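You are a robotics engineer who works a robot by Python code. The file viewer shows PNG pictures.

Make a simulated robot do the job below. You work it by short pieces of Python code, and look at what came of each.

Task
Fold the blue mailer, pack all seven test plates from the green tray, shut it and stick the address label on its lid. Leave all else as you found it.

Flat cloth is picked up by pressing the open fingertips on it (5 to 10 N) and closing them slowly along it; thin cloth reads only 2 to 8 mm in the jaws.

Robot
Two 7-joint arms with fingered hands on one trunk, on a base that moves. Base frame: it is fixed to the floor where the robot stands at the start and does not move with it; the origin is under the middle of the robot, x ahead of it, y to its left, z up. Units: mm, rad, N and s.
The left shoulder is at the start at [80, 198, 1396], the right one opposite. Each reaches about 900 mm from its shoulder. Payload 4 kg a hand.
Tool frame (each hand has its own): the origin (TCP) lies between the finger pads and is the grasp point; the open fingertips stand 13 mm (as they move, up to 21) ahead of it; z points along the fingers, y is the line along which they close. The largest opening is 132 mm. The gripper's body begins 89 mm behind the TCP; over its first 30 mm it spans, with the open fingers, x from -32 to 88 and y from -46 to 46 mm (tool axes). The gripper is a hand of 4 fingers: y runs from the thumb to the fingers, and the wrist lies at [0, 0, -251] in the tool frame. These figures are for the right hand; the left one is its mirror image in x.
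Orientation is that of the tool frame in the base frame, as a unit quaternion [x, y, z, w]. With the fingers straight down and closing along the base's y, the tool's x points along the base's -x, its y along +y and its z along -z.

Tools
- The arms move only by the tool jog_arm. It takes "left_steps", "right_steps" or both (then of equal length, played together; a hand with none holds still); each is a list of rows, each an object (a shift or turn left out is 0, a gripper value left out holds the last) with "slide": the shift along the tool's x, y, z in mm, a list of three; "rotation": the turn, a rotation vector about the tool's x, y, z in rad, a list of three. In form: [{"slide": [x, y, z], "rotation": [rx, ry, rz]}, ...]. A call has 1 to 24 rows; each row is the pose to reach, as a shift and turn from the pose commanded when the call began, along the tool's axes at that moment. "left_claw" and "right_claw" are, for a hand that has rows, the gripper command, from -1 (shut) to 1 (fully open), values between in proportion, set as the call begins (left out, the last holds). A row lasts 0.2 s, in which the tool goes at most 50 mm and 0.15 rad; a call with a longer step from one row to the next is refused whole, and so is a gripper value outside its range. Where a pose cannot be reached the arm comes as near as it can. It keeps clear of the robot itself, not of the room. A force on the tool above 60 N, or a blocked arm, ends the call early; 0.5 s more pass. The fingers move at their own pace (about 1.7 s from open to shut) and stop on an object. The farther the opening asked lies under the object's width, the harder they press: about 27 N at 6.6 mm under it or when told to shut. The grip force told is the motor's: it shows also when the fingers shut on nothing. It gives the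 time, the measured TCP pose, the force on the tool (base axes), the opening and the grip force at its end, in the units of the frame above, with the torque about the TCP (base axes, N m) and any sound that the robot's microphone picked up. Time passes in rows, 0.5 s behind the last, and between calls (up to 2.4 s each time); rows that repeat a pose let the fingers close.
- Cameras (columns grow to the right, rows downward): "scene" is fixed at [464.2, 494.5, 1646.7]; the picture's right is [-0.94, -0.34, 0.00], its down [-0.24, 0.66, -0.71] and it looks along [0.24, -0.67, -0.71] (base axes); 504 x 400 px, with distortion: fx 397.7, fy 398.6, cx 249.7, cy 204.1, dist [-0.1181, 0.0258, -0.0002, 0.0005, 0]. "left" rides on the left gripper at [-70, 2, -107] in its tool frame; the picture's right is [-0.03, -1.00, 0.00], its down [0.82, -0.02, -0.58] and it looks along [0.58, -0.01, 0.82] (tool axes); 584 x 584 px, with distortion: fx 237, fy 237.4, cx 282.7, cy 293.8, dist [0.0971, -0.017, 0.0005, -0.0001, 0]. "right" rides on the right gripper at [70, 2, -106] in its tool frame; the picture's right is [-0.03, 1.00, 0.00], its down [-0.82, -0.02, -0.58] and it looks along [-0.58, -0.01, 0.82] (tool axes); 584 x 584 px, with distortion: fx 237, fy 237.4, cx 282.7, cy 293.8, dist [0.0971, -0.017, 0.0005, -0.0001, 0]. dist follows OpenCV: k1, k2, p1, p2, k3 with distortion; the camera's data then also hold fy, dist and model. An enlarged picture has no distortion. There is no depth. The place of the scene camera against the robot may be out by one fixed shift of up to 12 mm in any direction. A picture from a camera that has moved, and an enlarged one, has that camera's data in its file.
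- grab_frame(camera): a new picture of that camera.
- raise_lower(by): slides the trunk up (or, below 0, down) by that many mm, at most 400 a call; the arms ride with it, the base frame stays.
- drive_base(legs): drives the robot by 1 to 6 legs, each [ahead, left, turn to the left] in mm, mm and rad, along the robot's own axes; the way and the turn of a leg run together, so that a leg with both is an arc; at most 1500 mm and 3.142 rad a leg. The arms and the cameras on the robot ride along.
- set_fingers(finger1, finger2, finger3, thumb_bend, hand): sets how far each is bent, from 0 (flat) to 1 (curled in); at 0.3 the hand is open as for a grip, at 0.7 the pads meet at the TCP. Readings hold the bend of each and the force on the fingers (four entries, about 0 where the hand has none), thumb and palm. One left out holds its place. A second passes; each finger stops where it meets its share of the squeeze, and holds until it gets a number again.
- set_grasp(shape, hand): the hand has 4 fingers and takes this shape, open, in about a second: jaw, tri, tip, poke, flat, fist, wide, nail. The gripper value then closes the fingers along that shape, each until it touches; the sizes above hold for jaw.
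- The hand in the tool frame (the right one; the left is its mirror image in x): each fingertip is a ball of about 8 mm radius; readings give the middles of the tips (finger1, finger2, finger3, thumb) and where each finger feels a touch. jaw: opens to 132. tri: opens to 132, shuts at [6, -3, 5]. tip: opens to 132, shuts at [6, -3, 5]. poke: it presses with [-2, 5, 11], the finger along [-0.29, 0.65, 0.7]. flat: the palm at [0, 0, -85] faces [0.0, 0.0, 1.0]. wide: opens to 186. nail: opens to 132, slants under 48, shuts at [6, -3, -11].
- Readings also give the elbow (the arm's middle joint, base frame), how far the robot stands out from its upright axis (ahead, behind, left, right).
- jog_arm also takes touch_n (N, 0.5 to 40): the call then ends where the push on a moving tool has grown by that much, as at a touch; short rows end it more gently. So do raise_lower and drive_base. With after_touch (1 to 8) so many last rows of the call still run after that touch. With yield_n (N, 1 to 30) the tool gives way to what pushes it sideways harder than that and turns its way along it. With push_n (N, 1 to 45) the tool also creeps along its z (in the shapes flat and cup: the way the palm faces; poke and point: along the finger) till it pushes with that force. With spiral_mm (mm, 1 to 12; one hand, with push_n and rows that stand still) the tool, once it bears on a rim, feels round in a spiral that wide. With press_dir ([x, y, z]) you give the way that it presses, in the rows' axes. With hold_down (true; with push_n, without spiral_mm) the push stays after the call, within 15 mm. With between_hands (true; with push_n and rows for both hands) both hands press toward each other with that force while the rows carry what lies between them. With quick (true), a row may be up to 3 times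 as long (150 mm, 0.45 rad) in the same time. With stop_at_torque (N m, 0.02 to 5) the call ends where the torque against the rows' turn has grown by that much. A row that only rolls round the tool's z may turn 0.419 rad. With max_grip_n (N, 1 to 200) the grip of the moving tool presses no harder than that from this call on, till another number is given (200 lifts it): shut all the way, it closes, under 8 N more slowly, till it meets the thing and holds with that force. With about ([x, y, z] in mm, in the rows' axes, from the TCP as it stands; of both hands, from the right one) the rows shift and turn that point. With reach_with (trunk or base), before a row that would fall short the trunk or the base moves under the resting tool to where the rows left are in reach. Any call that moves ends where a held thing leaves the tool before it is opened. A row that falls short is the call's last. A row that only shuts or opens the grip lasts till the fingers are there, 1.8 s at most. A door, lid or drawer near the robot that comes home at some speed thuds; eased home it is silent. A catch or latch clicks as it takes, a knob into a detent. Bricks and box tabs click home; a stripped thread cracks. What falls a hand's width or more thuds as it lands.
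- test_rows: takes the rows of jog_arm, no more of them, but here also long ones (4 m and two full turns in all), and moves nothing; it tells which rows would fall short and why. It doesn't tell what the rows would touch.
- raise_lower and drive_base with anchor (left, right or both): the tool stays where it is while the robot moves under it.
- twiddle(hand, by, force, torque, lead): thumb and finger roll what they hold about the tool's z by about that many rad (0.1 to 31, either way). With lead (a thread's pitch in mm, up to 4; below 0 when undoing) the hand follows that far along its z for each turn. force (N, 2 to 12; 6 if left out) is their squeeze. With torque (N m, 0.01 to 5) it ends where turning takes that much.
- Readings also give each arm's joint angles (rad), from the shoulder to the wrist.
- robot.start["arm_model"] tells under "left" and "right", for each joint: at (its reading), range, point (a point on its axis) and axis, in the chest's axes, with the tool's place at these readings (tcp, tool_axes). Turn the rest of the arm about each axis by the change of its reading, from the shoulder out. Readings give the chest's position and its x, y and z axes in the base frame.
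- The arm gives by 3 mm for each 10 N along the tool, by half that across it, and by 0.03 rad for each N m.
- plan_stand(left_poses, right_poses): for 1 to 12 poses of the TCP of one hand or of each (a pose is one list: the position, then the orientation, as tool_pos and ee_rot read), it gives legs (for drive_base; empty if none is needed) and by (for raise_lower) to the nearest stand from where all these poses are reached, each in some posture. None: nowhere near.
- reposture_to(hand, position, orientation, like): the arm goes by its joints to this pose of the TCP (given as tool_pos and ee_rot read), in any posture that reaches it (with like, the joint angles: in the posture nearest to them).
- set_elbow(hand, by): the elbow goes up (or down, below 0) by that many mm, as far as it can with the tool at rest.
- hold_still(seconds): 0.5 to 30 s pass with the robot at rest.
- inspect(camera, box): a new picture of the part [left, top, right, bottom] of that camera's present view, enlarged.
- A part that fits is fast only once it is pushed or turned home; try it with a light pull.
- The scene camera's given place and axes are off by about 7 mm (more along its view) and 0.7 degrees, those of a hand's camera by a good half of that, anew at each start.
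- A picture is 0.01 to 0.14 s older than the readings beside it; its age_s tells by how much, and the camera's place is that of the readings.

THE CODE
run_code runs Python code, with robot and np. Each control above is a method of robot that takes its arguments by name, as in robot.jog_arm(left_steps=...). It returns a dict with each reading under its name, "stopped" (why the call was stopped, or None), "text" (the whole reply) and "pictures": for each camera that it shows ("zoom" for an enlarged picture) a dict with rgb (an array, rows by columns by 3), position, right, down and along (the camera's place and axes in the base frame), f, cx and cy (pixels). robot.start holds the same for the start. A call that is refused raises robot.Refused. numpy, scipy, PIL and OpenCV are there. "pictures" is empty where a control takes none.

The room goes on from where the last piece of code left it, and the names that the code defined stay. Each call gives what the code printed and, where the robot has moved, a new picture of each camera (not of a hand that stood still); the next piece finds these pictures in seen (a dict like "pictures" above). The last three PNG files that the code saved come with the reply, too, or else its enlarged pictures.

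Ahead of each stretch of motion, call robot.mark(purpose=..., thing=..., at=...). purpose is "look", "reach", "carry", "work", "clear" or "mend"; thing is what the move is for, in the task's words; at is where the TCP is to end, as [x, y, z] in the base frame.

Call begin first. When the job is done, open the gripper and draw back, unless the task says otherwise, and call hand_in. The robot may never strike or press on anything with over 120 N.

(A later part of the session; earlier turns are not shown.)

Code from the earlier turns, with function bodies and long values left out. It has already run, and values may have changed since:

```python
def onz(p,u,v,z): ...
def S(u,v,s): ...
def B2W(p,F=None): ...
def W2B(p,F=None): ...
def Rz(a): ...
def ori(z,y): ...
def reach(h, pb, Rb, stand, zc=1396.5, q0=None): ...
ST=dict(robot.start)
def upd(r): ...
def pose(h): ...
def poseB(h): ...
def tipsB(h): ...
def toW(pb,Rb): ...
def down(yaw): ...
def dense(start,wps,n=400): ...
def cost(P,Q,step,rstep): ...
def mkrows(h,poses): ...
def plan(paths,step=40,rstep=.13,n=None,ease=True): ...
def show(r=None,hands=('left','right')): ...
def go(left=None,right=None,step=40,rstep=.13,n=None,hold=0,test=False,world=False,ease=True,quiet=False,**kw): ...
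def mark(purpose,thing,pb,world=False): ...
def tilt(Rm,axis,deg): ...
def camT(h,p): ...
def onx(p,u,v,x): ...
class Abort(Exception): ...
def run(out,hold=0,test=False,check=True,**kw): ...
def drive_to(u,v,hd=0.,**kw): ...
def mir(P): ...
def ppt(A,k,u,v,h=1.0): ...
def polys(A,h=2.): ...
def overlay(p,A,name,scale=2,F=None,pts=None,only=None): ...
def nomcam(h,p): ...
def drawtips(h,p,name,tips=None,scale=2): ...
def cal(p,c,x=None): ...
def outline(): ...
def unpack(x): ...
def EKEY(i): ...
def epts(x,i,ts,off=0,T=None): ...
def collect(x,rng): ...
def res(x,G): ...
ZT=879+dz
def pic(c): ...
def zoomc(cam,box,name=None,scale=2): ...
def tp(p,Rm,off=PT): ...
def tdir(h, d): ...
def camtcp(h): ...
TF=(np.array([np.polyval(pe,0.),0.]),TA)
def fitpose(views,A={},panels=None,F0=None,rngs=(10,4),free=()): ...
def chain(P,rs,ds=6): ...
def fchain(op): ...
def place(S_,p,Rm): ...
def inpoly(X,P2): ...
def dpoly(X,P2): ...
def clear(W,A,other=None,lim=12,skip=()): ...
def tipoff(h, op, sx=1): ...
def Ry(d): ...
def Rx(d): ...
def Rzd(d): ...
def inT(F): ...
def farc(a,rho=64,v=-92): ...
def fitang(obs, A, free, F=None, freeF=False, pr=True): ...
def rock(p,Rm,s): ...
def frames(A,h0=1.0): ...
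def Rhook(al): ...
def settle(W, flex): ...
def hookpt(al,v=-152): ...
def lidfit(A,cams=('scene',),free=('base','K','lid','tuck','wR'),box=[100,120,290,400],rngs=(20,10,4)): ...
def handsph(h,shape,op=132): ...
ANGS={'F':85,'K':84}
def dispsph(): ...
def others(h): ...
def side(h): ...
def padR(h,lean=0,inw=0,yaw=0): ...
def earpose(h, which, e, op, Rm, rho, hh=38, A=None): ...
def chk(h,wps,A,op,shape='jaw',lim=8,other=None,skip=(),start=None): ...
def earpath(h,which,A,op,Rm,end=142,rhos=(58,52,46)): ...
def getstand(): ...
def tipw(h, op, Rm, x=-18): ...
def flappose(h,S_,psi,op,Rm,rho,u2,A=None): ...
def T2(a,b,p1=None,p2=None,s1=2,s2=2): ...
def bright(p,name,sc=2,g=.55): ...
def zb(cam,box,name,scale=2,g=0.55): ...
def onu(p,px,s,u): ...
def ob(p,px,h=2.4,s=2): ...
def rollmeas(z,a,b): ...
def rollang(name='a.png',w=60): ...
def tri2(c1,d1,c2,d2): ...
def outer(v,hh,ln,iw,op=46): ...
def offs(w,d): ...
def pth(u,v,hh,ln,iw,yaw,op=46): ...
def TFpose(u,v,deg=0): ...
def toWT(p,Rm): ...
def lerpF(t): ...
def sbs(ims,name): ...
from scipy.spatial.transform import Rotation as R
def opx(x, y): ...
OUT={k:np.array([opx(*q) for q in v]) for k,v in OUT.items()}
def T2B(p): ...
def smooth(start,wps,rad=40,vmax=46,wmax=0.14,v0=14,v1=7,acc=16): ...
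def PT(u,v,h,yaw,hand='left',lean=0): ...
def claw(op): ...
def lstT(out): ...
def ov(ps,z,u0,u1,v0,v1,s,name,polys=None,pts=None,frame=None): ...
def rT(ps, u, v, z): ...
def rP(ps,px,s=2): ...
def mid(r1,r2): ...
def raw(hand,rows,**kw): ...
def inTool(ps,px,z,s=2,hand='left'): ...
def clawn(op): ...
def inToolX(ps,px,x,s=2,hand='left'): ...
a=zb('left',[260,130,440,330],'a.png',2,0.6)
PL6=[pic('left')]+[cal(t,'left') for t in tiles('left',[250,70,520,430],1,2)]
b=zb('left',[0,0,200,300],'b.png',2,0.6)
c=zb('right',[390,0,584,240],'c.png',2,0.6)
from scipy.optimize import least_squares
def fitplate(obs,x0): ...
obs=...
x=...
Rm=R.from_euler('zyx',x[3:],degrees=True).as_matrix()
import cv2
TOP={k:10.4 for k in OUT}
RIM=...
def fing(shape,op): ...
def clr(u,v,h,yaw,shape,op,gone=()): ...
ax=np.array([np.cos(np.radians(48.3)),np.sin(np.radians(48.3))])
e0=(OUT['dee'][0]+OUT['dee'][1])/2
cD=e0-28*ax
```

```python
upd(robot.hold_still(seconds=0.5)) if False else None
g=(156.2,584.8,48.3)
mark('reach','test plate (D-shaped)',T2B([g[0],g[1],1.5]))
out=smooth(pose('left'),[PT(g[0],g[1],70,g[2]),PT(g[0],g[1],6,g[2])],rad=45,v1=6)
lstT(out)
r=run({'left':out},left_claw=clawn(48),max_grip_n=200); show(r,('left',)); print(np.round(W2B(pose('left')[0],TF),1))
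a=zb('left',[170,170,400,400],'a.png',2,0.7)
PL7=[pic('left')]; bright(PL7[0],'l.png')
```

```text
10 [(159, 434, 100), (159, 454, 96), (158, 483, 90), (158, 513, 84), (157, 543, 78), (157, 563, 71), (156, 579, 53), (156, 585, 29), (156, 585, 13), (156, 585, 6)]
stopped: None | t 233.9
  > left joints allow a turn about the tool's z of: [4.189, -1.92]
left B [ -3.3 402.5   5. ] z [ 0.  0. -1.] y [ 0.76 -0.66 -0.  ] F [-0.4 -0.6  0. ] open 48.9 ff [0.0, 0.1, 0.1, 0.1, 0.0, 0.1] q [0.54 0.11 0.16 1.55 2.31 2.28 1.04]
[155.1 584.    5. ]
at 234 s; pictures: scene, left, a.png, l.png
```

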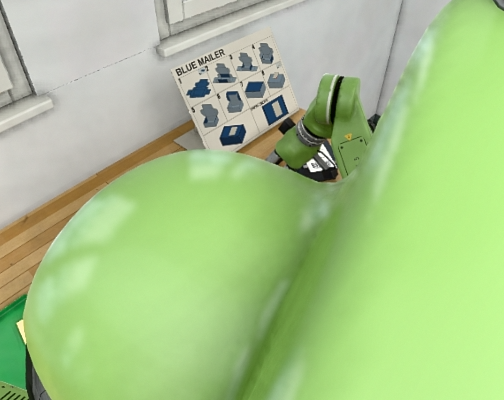

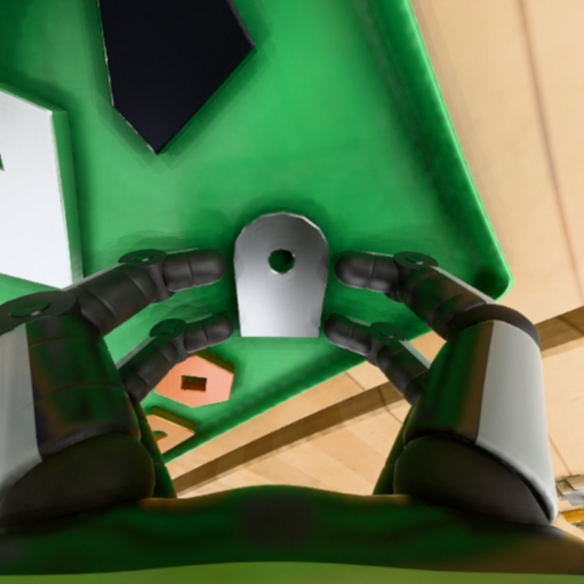

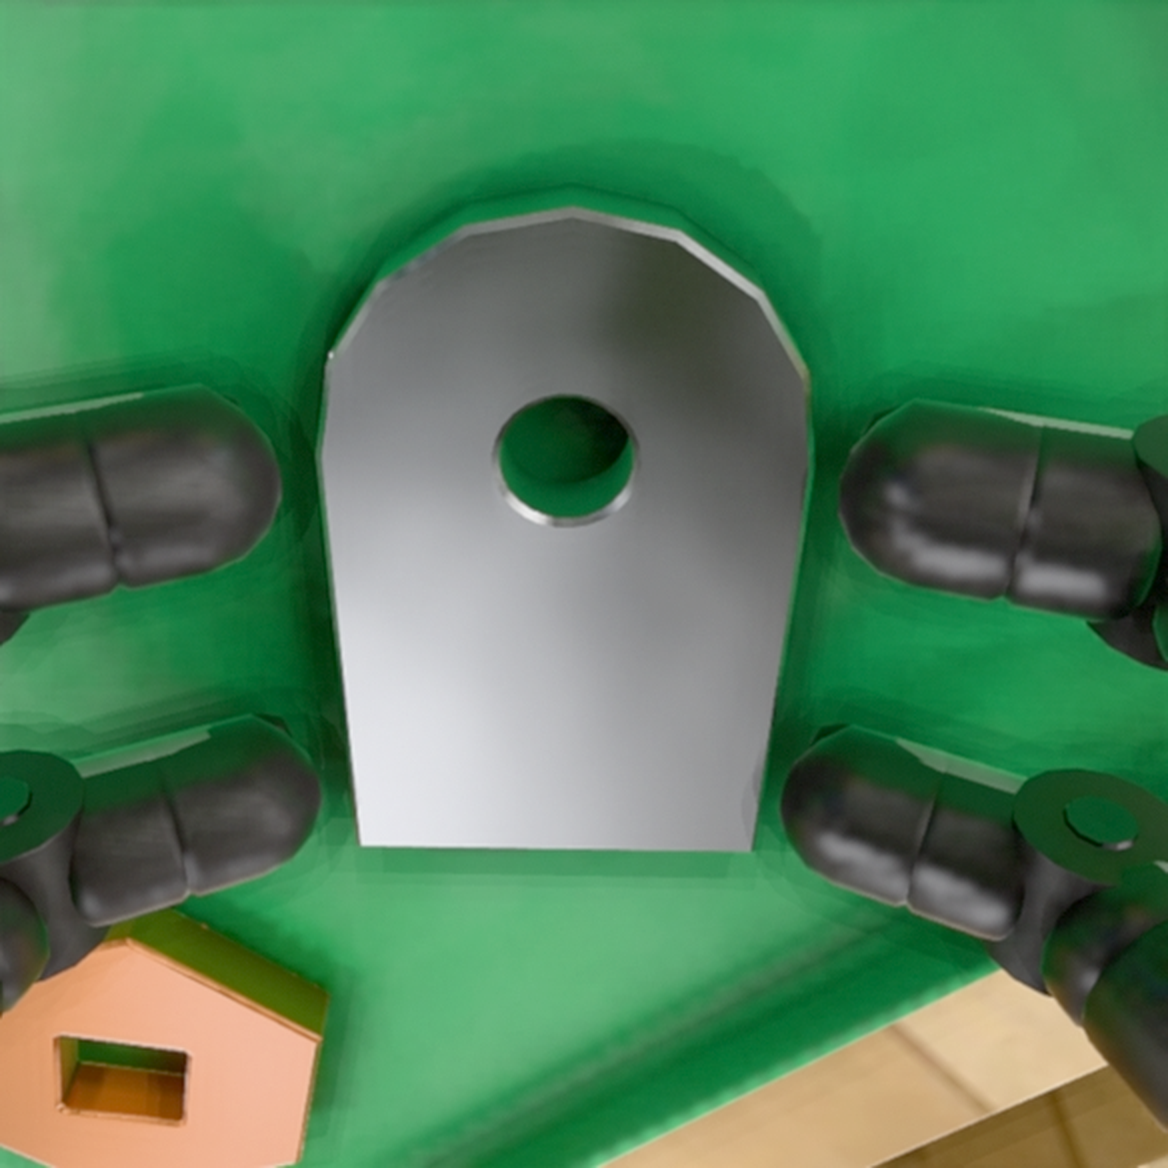

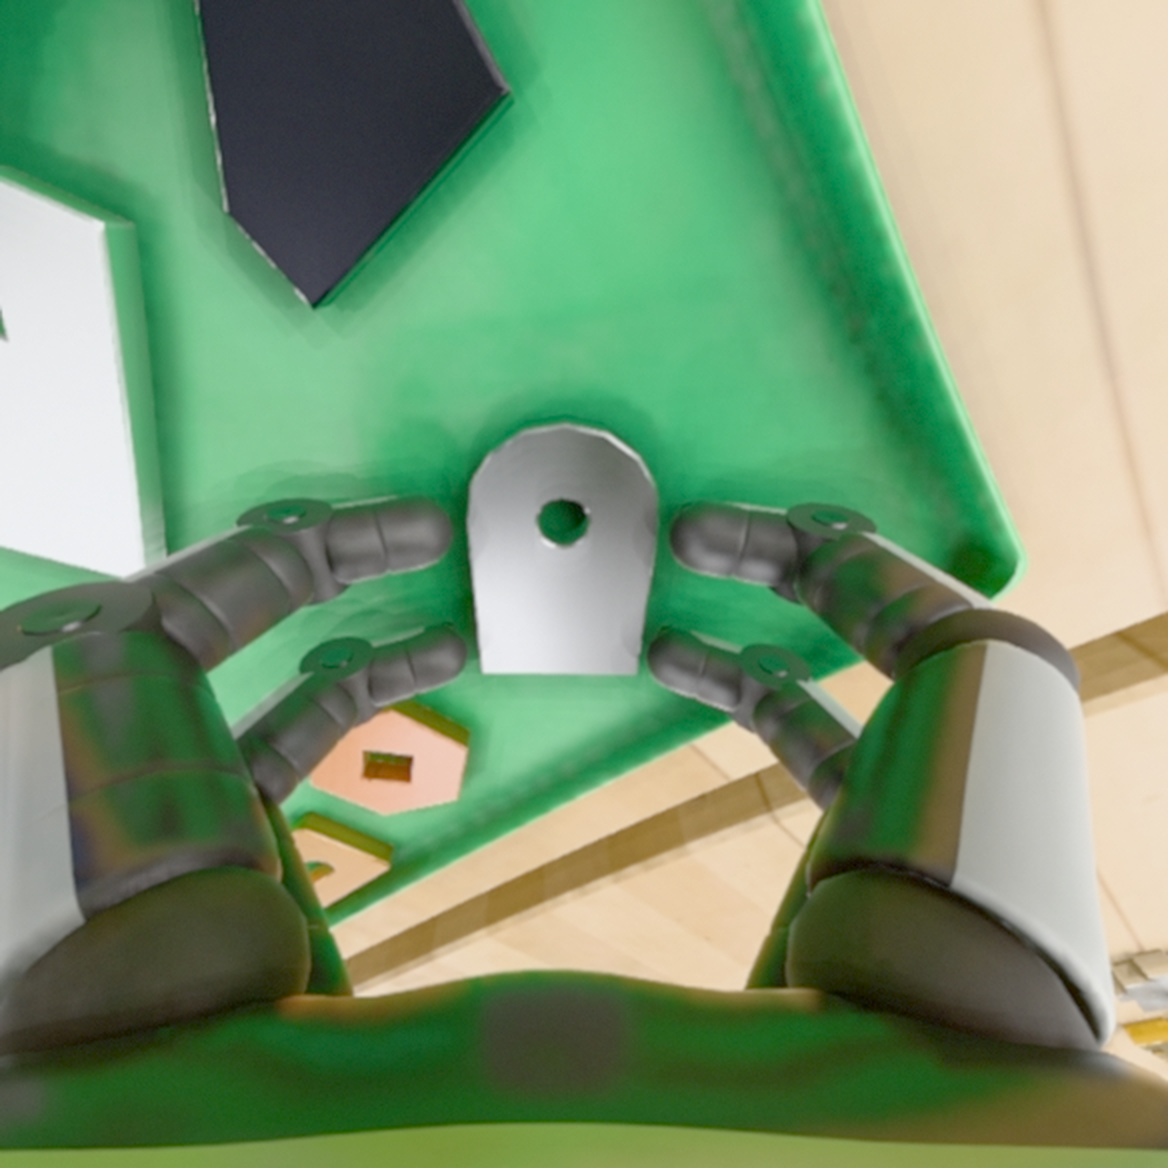

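```python
def tp(r):
    t=r.get('left_touch'); f=r.get('left_fingertips')
    print('  open',r['left_opening'],'gf',r['left_gripper_force'],'h %.1f'%W2B(pose('left')[0],TF)[2],'tips',f,'touch',t,'ff',r['left_finger forces'],'mean',r.get('left_mean force'))
r=raw('left',[(1,0,2.5),(1,0,4.5)]); tp(r)
r=raw('left',[(0,0,0)]*5,left_claw=-1,max_grip_n=18,push_n=4); print(r['stopped'],r['time']); tp(r)
a=zb('left',[170,170,400,400],'a.png',2,0.7)
```

```text
open 48.2 gf 0.0 h 2.0 tips [[-18.2, 30.6, -10.8], [17.9, 31.4, -9.3], [17.9, -32.3, -10.2], [-19.0, -32.1, -10.5]] touch [[-22.2, 28.1, -2.0], [14.5, 28.5, -1.6], [14.3, -28.3, -2.5], None] ff [0.7, 0.4, 0.5, 0.0, 0.0, 0.0] mean None
None 237.1
  open 38.2 gf 17.7 h 1.2 tips [[-17.8, 27.0, -11.0], [17.7, 26.5, -12.4], [17.8, -26.9, -12.5], [-19.6, -27.1, -10.5]] touch [[-18.1, 21.6, -10.1], [17.8, 22.1, -9.3], [18.2, -22.4, -10.1], [-19.1, -22.8, -9.0]] ff [15.5, 15.0, 14.2, 0.1, 16.7, 0.0] mean [-0.24, 0.26, 4.33]
at 237 s; pictures: scene, left, a.png
```

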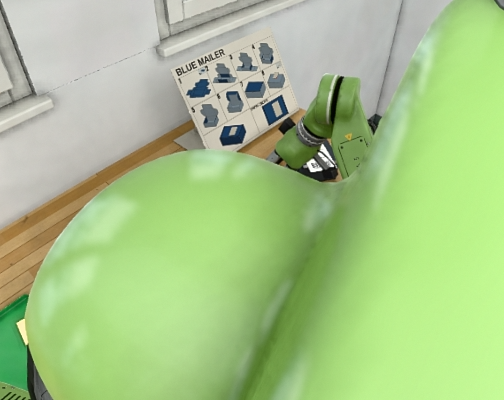

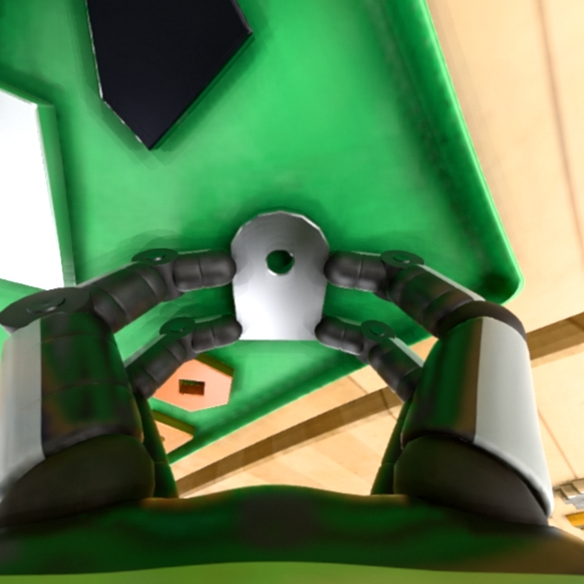

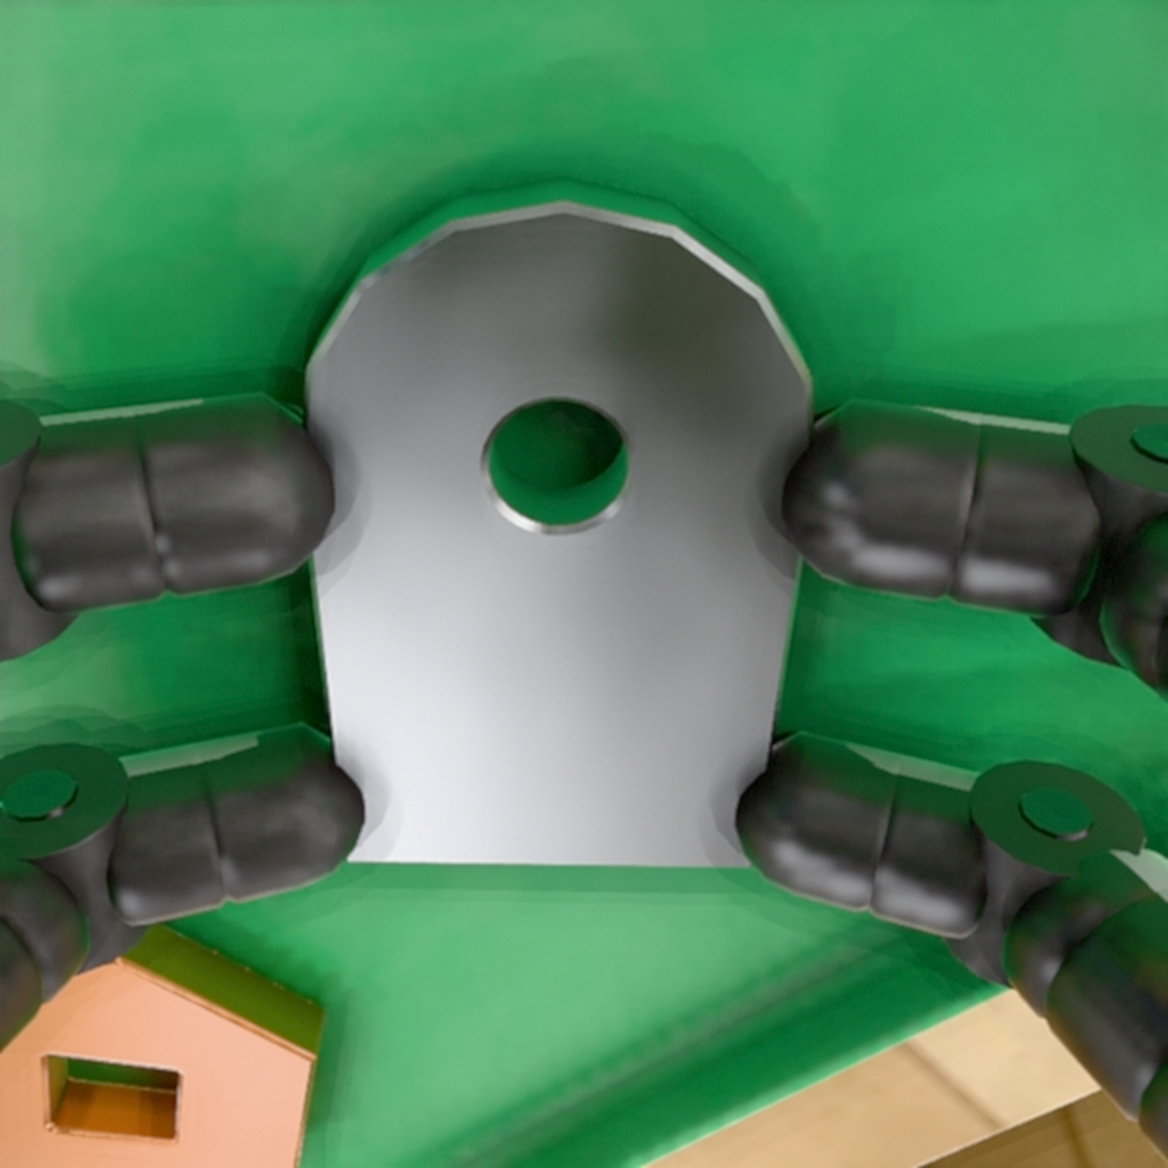

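```python
a0=a
mark('carry','test plate (D-shaped)',[-4,-35,0])
r=raw('left',[(0,0,-7),(0,0,-14)]); print(r['stopped'],r['time']); tp(r)
a1=zb('left',[170,170,400,400],'a1.png',2,0.7)
r=robot.hold_still(seconds=2); upd(r); print(r['stopped'],r['time']); tp(r)
a2=zb('left',[170,170,400,400],'a2.png',2,0.7)
```

```text
None 238.0
  open 37.7 gf 17.7 h 14.7 tips [[-17.7, 25.3, -12.2], [17.9, 27.5, -11.0], [17.9, -27.0, -10.8], [-19.6, -27.1, -10.5]] touch [[-17.8, 22.0, -9.3], [18.0, 21.6, -8.5], [17.8, -22.4, -9.6], [-19.2, -22.0, -7.8]] ff [13.6, 13.0, 12.9, 0.1, 14.5, 0.1] mean None
None 240.0
  open 37.7 gf 18.0 h 14.5 tips [[-17.7, 25.3, -12.2], [17.9, 27.5, -11.0], [17.9, -27.0, -10.8], [-19.6, -27.1, -10.5]] touch [[-18.4, 21.8, -9.3], [17.6, 22.3, -8.6], [17.6, -22.5, -8.8], [-18.8, -21.6, -8.1]] ff [13.6, 13.0, 12.9, 0.0, 14.5, 0.0] mean [-0.08, 0.09, -1.57]
at 240 s; pictures: scene, left, a1.png, a2.png
```

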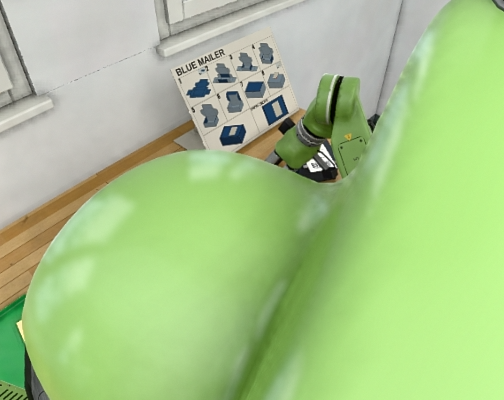

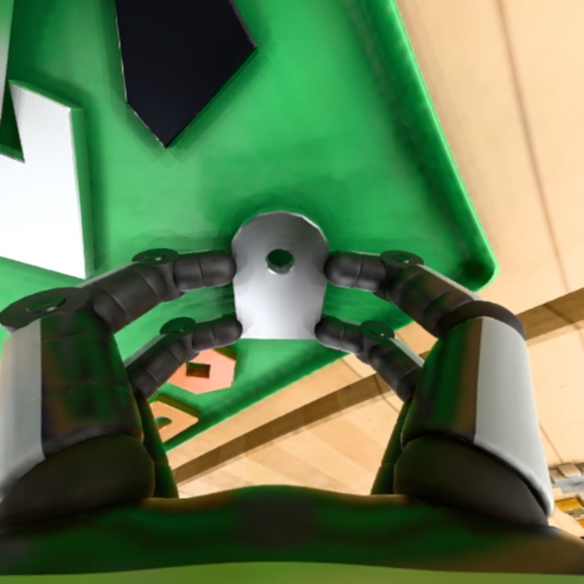

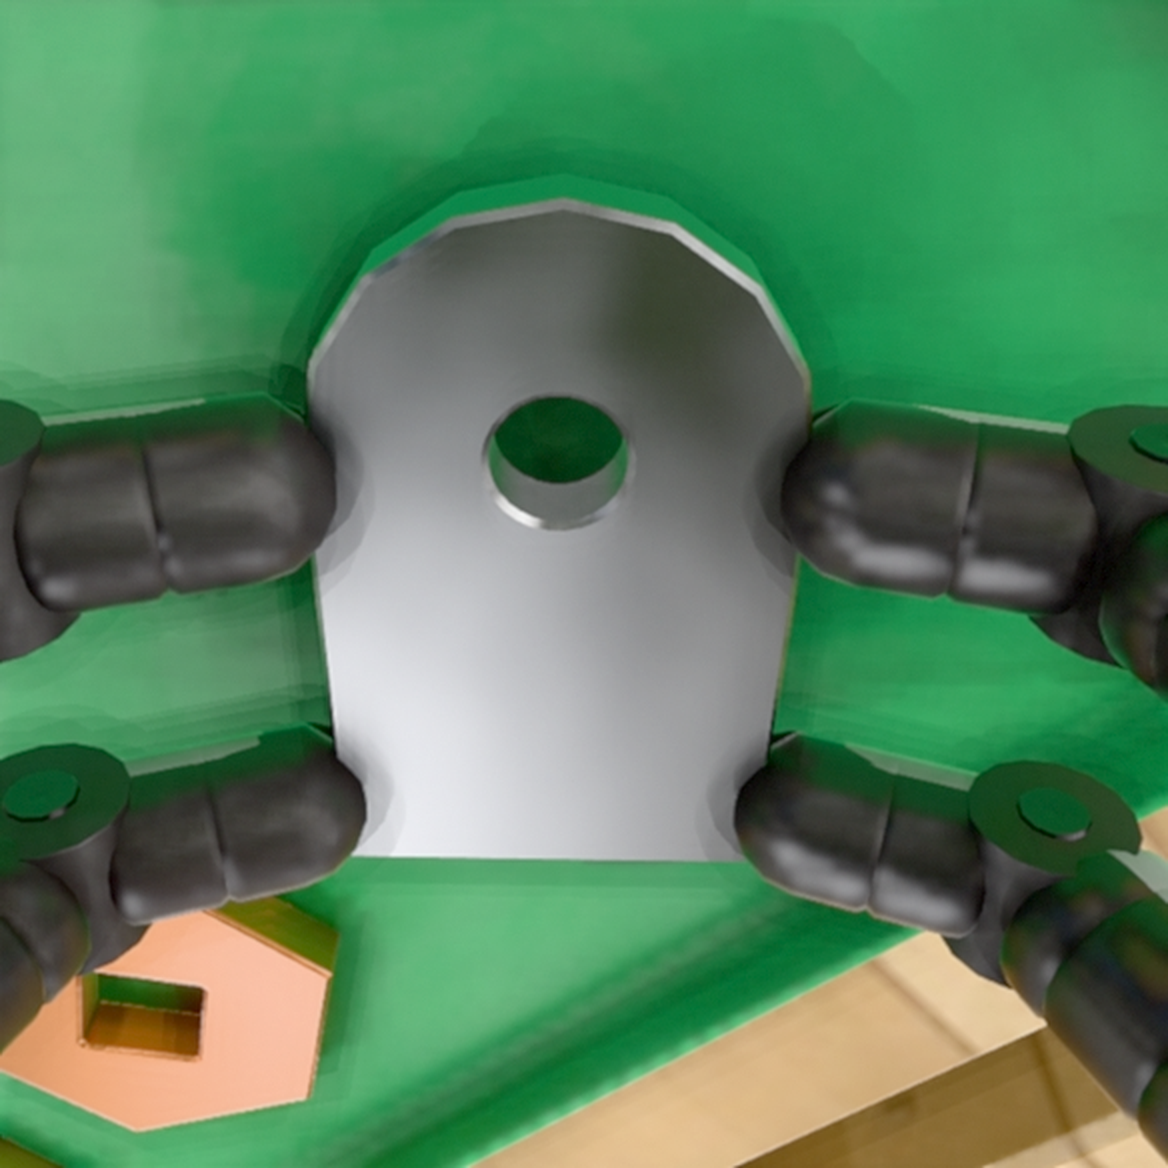

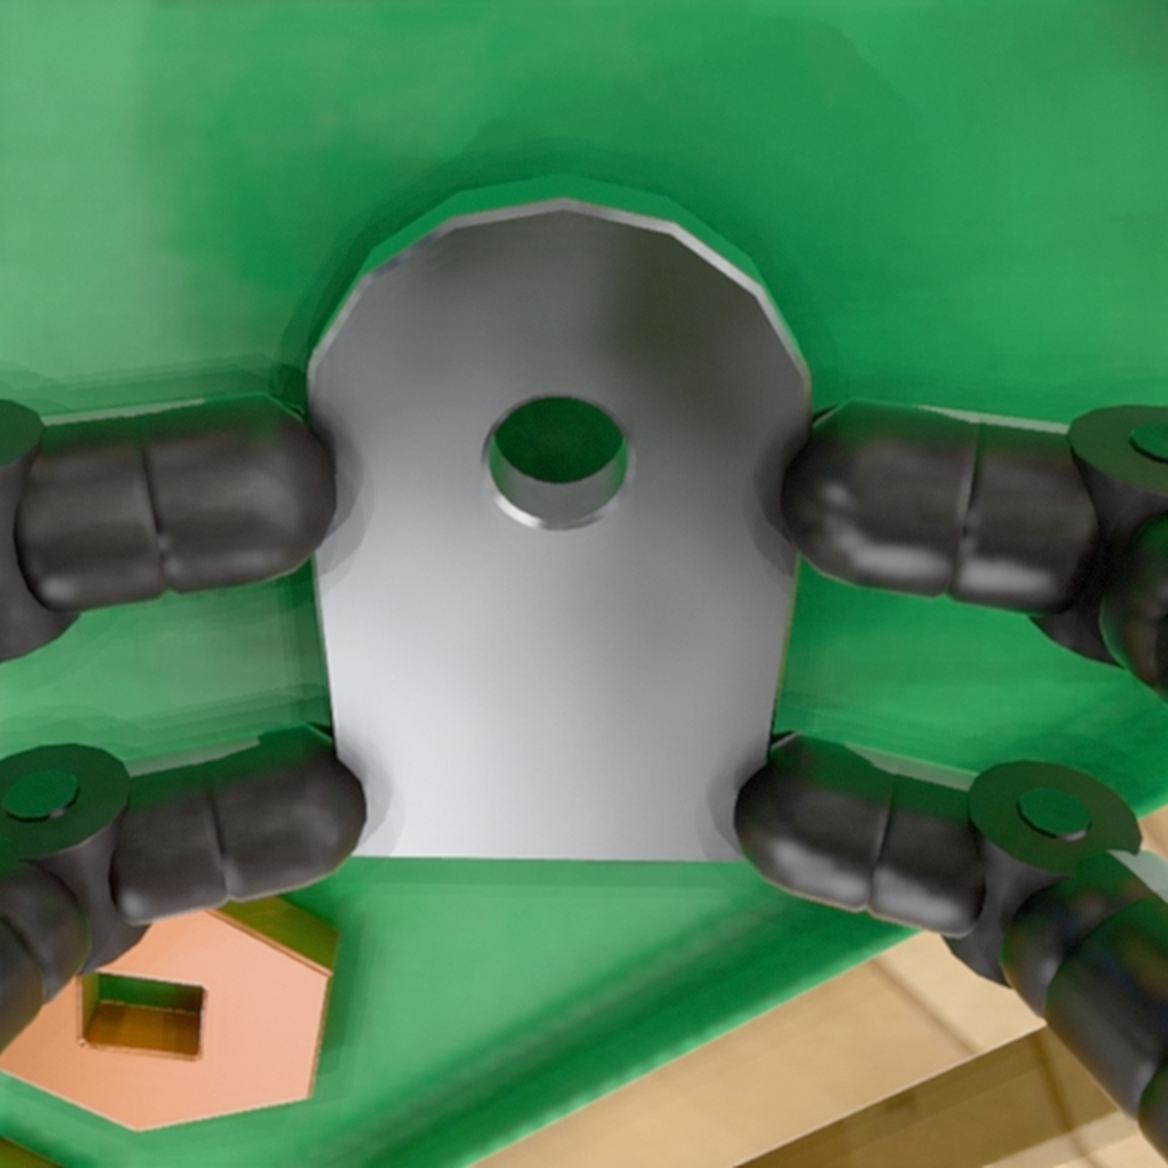

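```python
def PB_(u,v,h,yaw=0,hand='left',lean=0): return toW(np.array([u,v,h],float),padR(hand,lean,0,yaw))
wps=[PT(155,575,55,44),PB_(-4,190,99,8,lean=5),PB_(-4,-35,99,0,lean=2),PB_(-4,-35,55,0),PB_(-4,-35,1.0,0)]
out=smooth(pose('left'),wps,rad=[30,70,40,10],vmax=33,v0=10,v1=5,acc=11)
lstT(out)
if len(out)<=24:
    r=run({'left':out}); show(r,('left',)); tp(r)
    a=zb('left',[120,120,460,460],'a.png',2,0.6)
```

```text
21 [(157, 583, 24), (156, 575, 42), (155, 556, 58), (154, 526, 66), (153, 495, 72), (152, 464, 79), (151, 433, 86), (151, 402, 91), (150, 370, 95), (149, 338, 98), (149, 307, 99), (148, 275, 99), (147, 243, 99), (147, 211, 99), (146, 180, 99), (145, 150, 89), (145, 147, 60), (145, 147, 36), (145, 147, 18), (145, 147, 6), (145, 147, 1)]
stopped: None | t 244.5
  > left joints allow a turn about the tool's z of: [4.538, -1.571]
left B [ -3.2 -36.9   4.6] z [ 0.01 -0.01 -1.  ] y [ 0.   -1.    0.01] F [-1.6 -0.8  3.7] open 37.0 ff [13.8, 15.0, 12.2, 0.0, 14.8, 0.0] q [-0.6   0.17  0.07  1.58  2.32  2.28  1.33]
  open 37.0 gf 17.8 h 4.6 tips [[-18.4, 26.5, -10.6], [17.9, 27.5, -11.0], [18.9, -26.0, -10.7], [-17.3, -27.2, -11.2]] touch [[-16.9, 21.6, -4.3], [21.8, 22.1, -3.9], [19.7, -21.4, -7.1], [-15.0, -21.8, -5.4]] ff [13.8, 15.0, 12.2, 0.0, 14.8, 0.0] mean None
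at 245 s; pictures: scene, left, a.png
```

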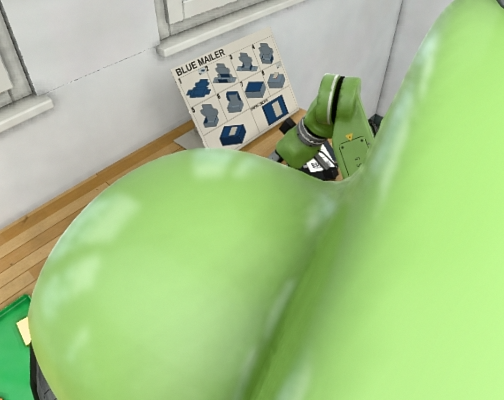

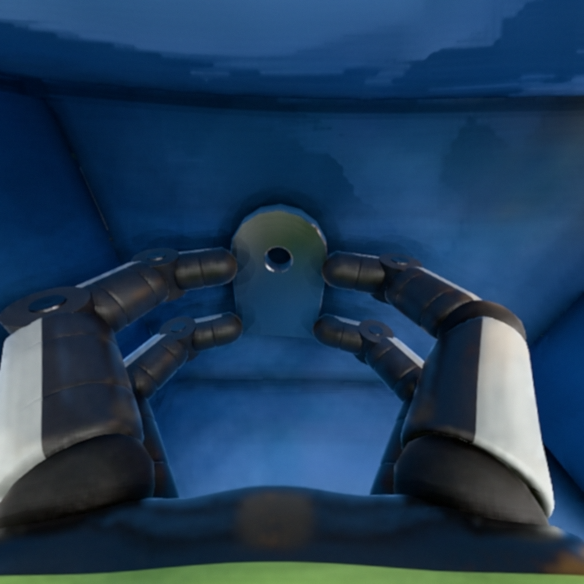

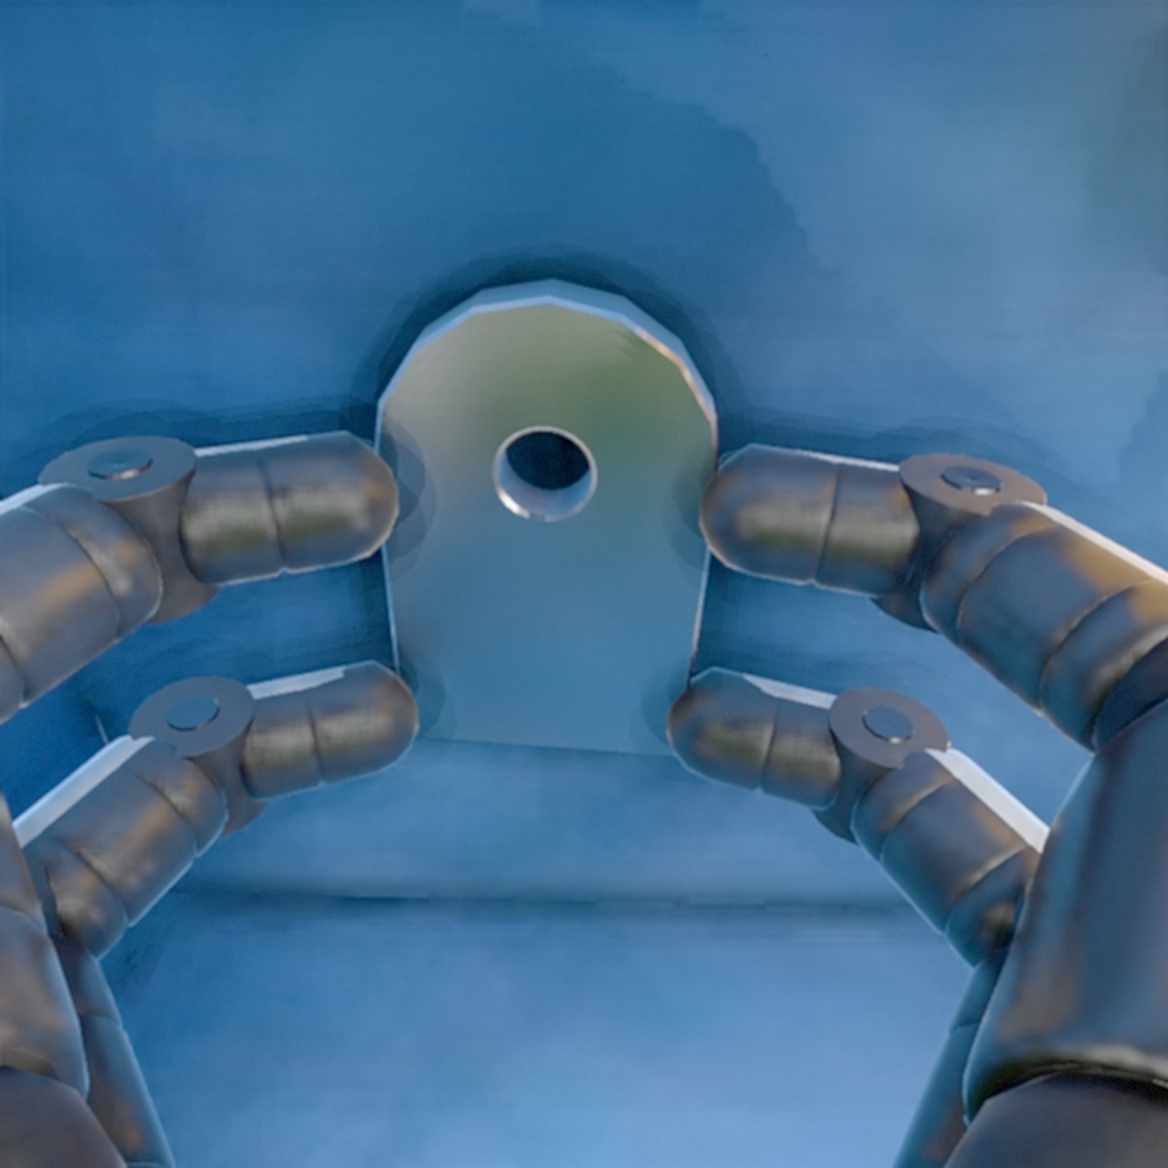

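```python
del OUT['dee']
f4=lambda x,y:(440-y/4,680-x/4)
OUT['hex']=np.array([f4(*q) for q in [(246,689),(357,676),(422,767),(379,867),(268,879),(203,794)]])
OUT['slot']=np.array([f4(*q) for q in [(137,293),(296,287),(306,575),(147,580)]])
OUT['brass']=np.array([f4(*q) for q in [(805,237),(977,262),(943,516),(768,492)]])
cH=OUT['hex'].mean(0); print(cH, np.round(np.degrees(np.arctan2(*(OUT['hex']-cH)[:,::-1].T)),1), np.round(np.linalg.norm(OUT['hex']-cH,axis=1),1))
for yaw in (66,-54,6):
  for op in (44,):
    for off in (0,-1.5):
        d=np.array([-np.sin(np.radians(yaw)),np.cos(np.radians(yaw))])*np.sign(-np.sin(np.radians(yaw)))
        print(yaw,op,off,clr(cH[0]+off*d[0],cH[1]+off*d[1],1.2,yaw,'nail',op))
```

```text
[245.33333333 601.875     ] [  36.6  -23.4  -83.9 -143.   156.1   98. ] [27.9 28.  27.5 27.6 27.4 27.6]
66 44 0 {('hex', (-1, -1)): 3.4, ('hex', (-1, 1)): 3.2, ('hex', (1, -1)): 3.0, ('rimL', (1, -1)): 6.6, ('slot', (1, 1)): 0.6, ('hex', (1, 1)): 2.9}
66 44 -1.5 {('hex', (-1, -1)): 4.7, ('hex', (-1, 1)): 1.9, ('hex', (1, -1)): 4.3, ('rimL', (1, -1)): 6.0, ('slot', (1, 1)): 1.2, ('hex', (1, 1)): 1.7}
-54 44 0 {('hex', (-1, -1)): 3.2, ('rimL', (-1, -1)): 0.8, ('hex', (-1, 1)): 3.4, ('slot', (1, -1)): 0.7, ('hex', (1, -1)): 2.9, ('hex', (1, 1)): 3.1}
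-54 44 -1.5 {('hex', (-1, -1)): 2.0, ('rimL', (-1, -1)): 1.5, ('hex', (-1, 1)): 4.7, ('slot', (1, -1)): 1.2, ('hex', (1, -1)): 1.6, ('hex', (1, 1)): 4.4}
6 44 0 {('hex', (-1, -1)): 3.1, ('rimL', (-1, -1)): -1.8, ('hex', (-1, 1)): 3.1, ('hex', (1, -1)): 3.2, ('rimL', (1, -1)): -3.1, ('hex', (1, 1)): 3.1}
6 44 -1.5 {('hex', (-1, -1)): 4.3, ('rimL', (-1, -1)): -2.4, ('hex', (-1, 1)): 1.8, ('hex', (1, -1)): 4.5, ('rimL', (1, -1)): -3.8, ('hex', (1, 1)): 1.9}
at 245 s; pictures: none, as the robot has not moved
```

```python
def leave(g,op,dz=2.5,hs=5.5,thing='',via=None,yawm=None,cl=None):
    w0=pose('left'); pb,Rb=poseB('left'); y0=np.degrees(np.arctan2(Rb[1,0],Rb[0,0]))
    wps=[PB_(pb[0],pb[1],103,y0), PB_(-6,215,103,y0+(g[2]-y0)*0.35,lean=3)]+(via or [])+[PT(g[0],g[1],62,g[2]),PT(g[0],g[1],hs,g[2])]
    out=smooth(w0,wps,rad=[22,90]+[70]*len(via or [])+[35],v0=10,v1=6)
    out=offs([w0]+out,np.array([0,0,dz]))
    lstT(out)
    mark('reach',thing,T2B([g[0],g[1],1.5]))
    r=run({'left':out},left_claw=clawn(op) if cl is None else cl,max_grip_n=200); show(r,('left',)); print(np.round(W2B(pose('left')[0],TF),1), ST['left_fingertips'])
    return r
g=(cH[0]-0.5,cH[1]+0.2,66.3)
r=leave(g,44,thing='test plate (hexagon)')
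a=zb('left',[150,150,420,420],'a.png',2,0.7)
```

```text
19 [(146, 145, 7), (146, 145, 19), (146, 145, 47), (146, 145, 88), (146, 180, 106), (147, 225, 106), (147, 269, 106), (148, 314, 105), (151, 358, 104), (159, 401, 101), (171, 440, 96), (186, 477, 90), (203, 513, 82), (220, 549, 75), (234, 580, 68), (242, 595, 56), (245, 602, 32), (245, 602, 15), (245, 602, 8)]
stopped: None | t 248.8
  > left joints allow a turn about the tool's z of: [4.712, -1.396]
left B [ 85.3 425.5   5.3] z [-0. -0. -1.] y [ 0.92 -0.38 -0.  ] F [-0.2  0.7  0.2] open 41.8 ff [0.0, 0.1, 0.0, 0.0, 0.0, 0.0] q [0.48 0.45 0.03 1.22 2.42 2.11 1.53]
[244.2 605.1   5.3] [[-18.1, 30.0, -10.8], [17.8, 29.5, -11.3], [17.7, -30.5, -11.1], [-18.0, -30.4, -10.7]]
at 249 s; pictures: scene, left, a.png
```

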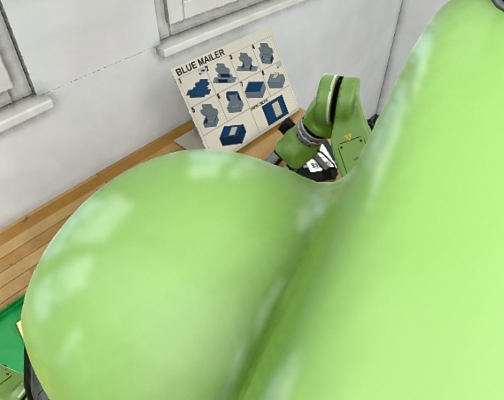

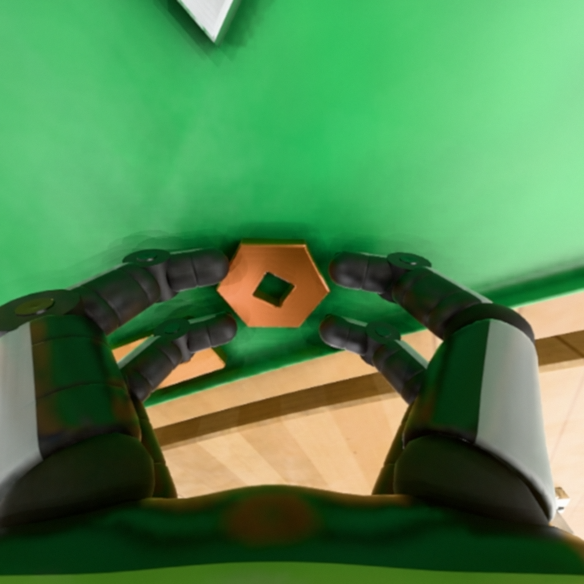

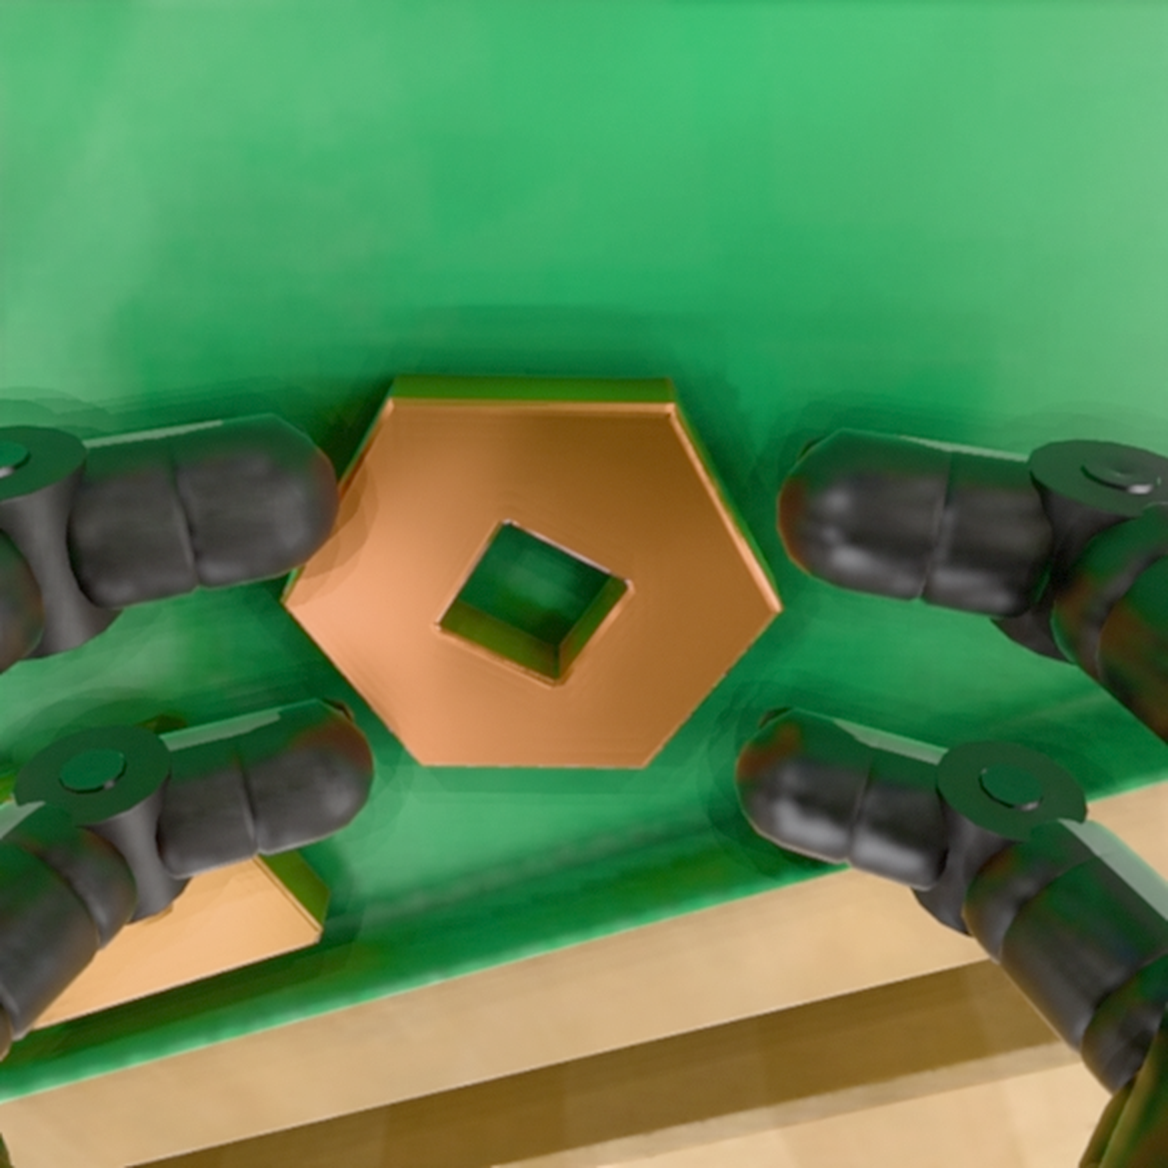

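```python
def onT(ps,px,z=10.4,s=2): return W2B(onz(ps,*S(px[0],px[1],s),ZT+z),TF)[:2]
cc=np.mean([onT(a,q) for q in [(283,603),(392,402),(675,406),(782,608),(645,768),(420,765)]],0); print(cc)
def grab(cc,yaw,hdown=0.8,force=18,rng=(30,45)):
    pT=W2B(pose('left')[0],TF)
    r=run({'left':[PT(cc[0],cc[1],max(hdown,(pT[2]+hdown)/2),yaw),PT(cc[0],cc[1],hdown,yaw)]}); print(np.round(W2B(pose('left')[0],TF),1),r['left_force']); tp(r)
    r=raw('left',[(0,0,0)]*4,left_claw=-1,max_grip_n=force,push_n=4); tp(r)
    ok=r['stopped'] is None and rng[0]<r['left_opening']<rng[1] and sorted(r['left_finger forces'])[-4]>5
    print('grip ok',ok); return ok
def carry(dest,thing,via=None,dz=1.5,vmax=33):
    w0=pose('left'); pT=W2B(w0[0],TF); pb,Rb=poseB('left'); y0=np.degrees(np.arctan2(Rb[1,0],Rb[0,0]))
    u,v,h,y1=dest
    wps=[PB_(pb[0],pb[1],50,y0)]+(via or [])+[PB_(-6,195,99,y1+(y0-y1)*0.25,lean=2),PB_(u,v,99,y1),PB_(u,v,55,y1),PB_(u,v,h,y1)]
    out=smooth(w0,wps,rad=[28]+[80]*len(via or [])+[70,40,10],vmax=vmax,v0=7,v1=5,acc=11)
    out=offs(out,np.array([0,0,dz])); lstT(out)
    mark('carry',thing,[u,v,h])
    if len(out)>24:
        r=run({'left':out[:len(out)-5]}); 
        if r['stopped'] is None: r=run({'left':offs(out[len(out)-5:],np.array([0,0,-dz]))})
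    else: r=run({'left':out})
    show(r,('left',)); tp(r); return r
if np.linalg.norm(cc-cH)<3 and grab(cc,66.3):
    a0=zb('left',[150,150,420,420],'a0.png',2,0.7)
    r=carry((-4,36,2.5,0),'test plate (hexagon)')
    a=zb('left',[120,120,460,460],'a.png',2,0.6)
```

```text
[245.46800832 602.55371465]
[245.8 601.7   1.6] [0.0, 0.0, 2.4]
  open 41.8 gf 0.1 h 1.6 tips [[-18.1, 30.0, -10.8], [17.8, 29.5, -11.3], [17.7, -30.5, -11.1], [-18.0, -30.4, -10.7]] touch [[-17.1, 24.9, -2.7], [19.9, 24.1, -2.9], None, None] ff [1.0, 0.6, 0.3, 0.1, 0.0, 0.0] mean None
  open 32.4 gf 18.5 h 1.2 tips [[-17.6, 23.7, -12.7], [17.6, 24.3, -13.3], [17.1, -23.2, -11.0], [-17.9, -25.0, -11.6]] touch [[-15.7, 19.0, -11.7], [15.6, 18.0, -11.8], [14.6, -18.8, -9.8], [-14.8, -20.3, -5.5]] ff [15.6, 15.4, 16.6, 0.0, 15.4, 0.0] mean [-0.3, -0.59, 3.75]
grip ok True
20 [(246, 602, 12), (246, 601, 31), (240, 588, 53), (229, 564, 60), (217, 534, 66), (204, 505, 73), (191, 476, 79), (178, 446, 85), (166, 417, 91), (157, 386, 96), (151, 354, 99), (148, 322, 100), (147, 290, 100), (147, 257, 100), (147, 226, 94), (147, 218, 65), (147, 218, 40), (147, 218, 22), (147, 218, 10), (147, 218, 4)]
stopped: None | t 255.8
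  > left joints allow a turn about the tool's z of: [4.363, -1.745]
left B [-3.8 35.2  0.8] z [-0.01  0.   -1.  ] y [-0. -1. -0.] F [ 1.   0.9 -0.2] open 31.4 ff [17.2, 14.2, 17.4, 0.1, 14.4, 0.1] q [-0.44  0.04  0.13  1.66  2.29  2.32  1.14]
  open 31.4 gf 18.0 h 0.8 tips [[-17.2, 23.8, -12.1], [18.8, 23.4, -12.1], [17.1, -23.2, -11.0], [-18.9, -23.9, -11.9]] touch [[-15.9, 18.4, -11.7], [16.7, 18.8, -12.0], [16.4, -18.1, -10.2], [-15.3, -19.2, -6.1]] ff [17.2, 14.2, 17.4, 0.1, 14.4, 0.1] mean None
at 256 s; pictures: scene, left, a0.png, a.png
```

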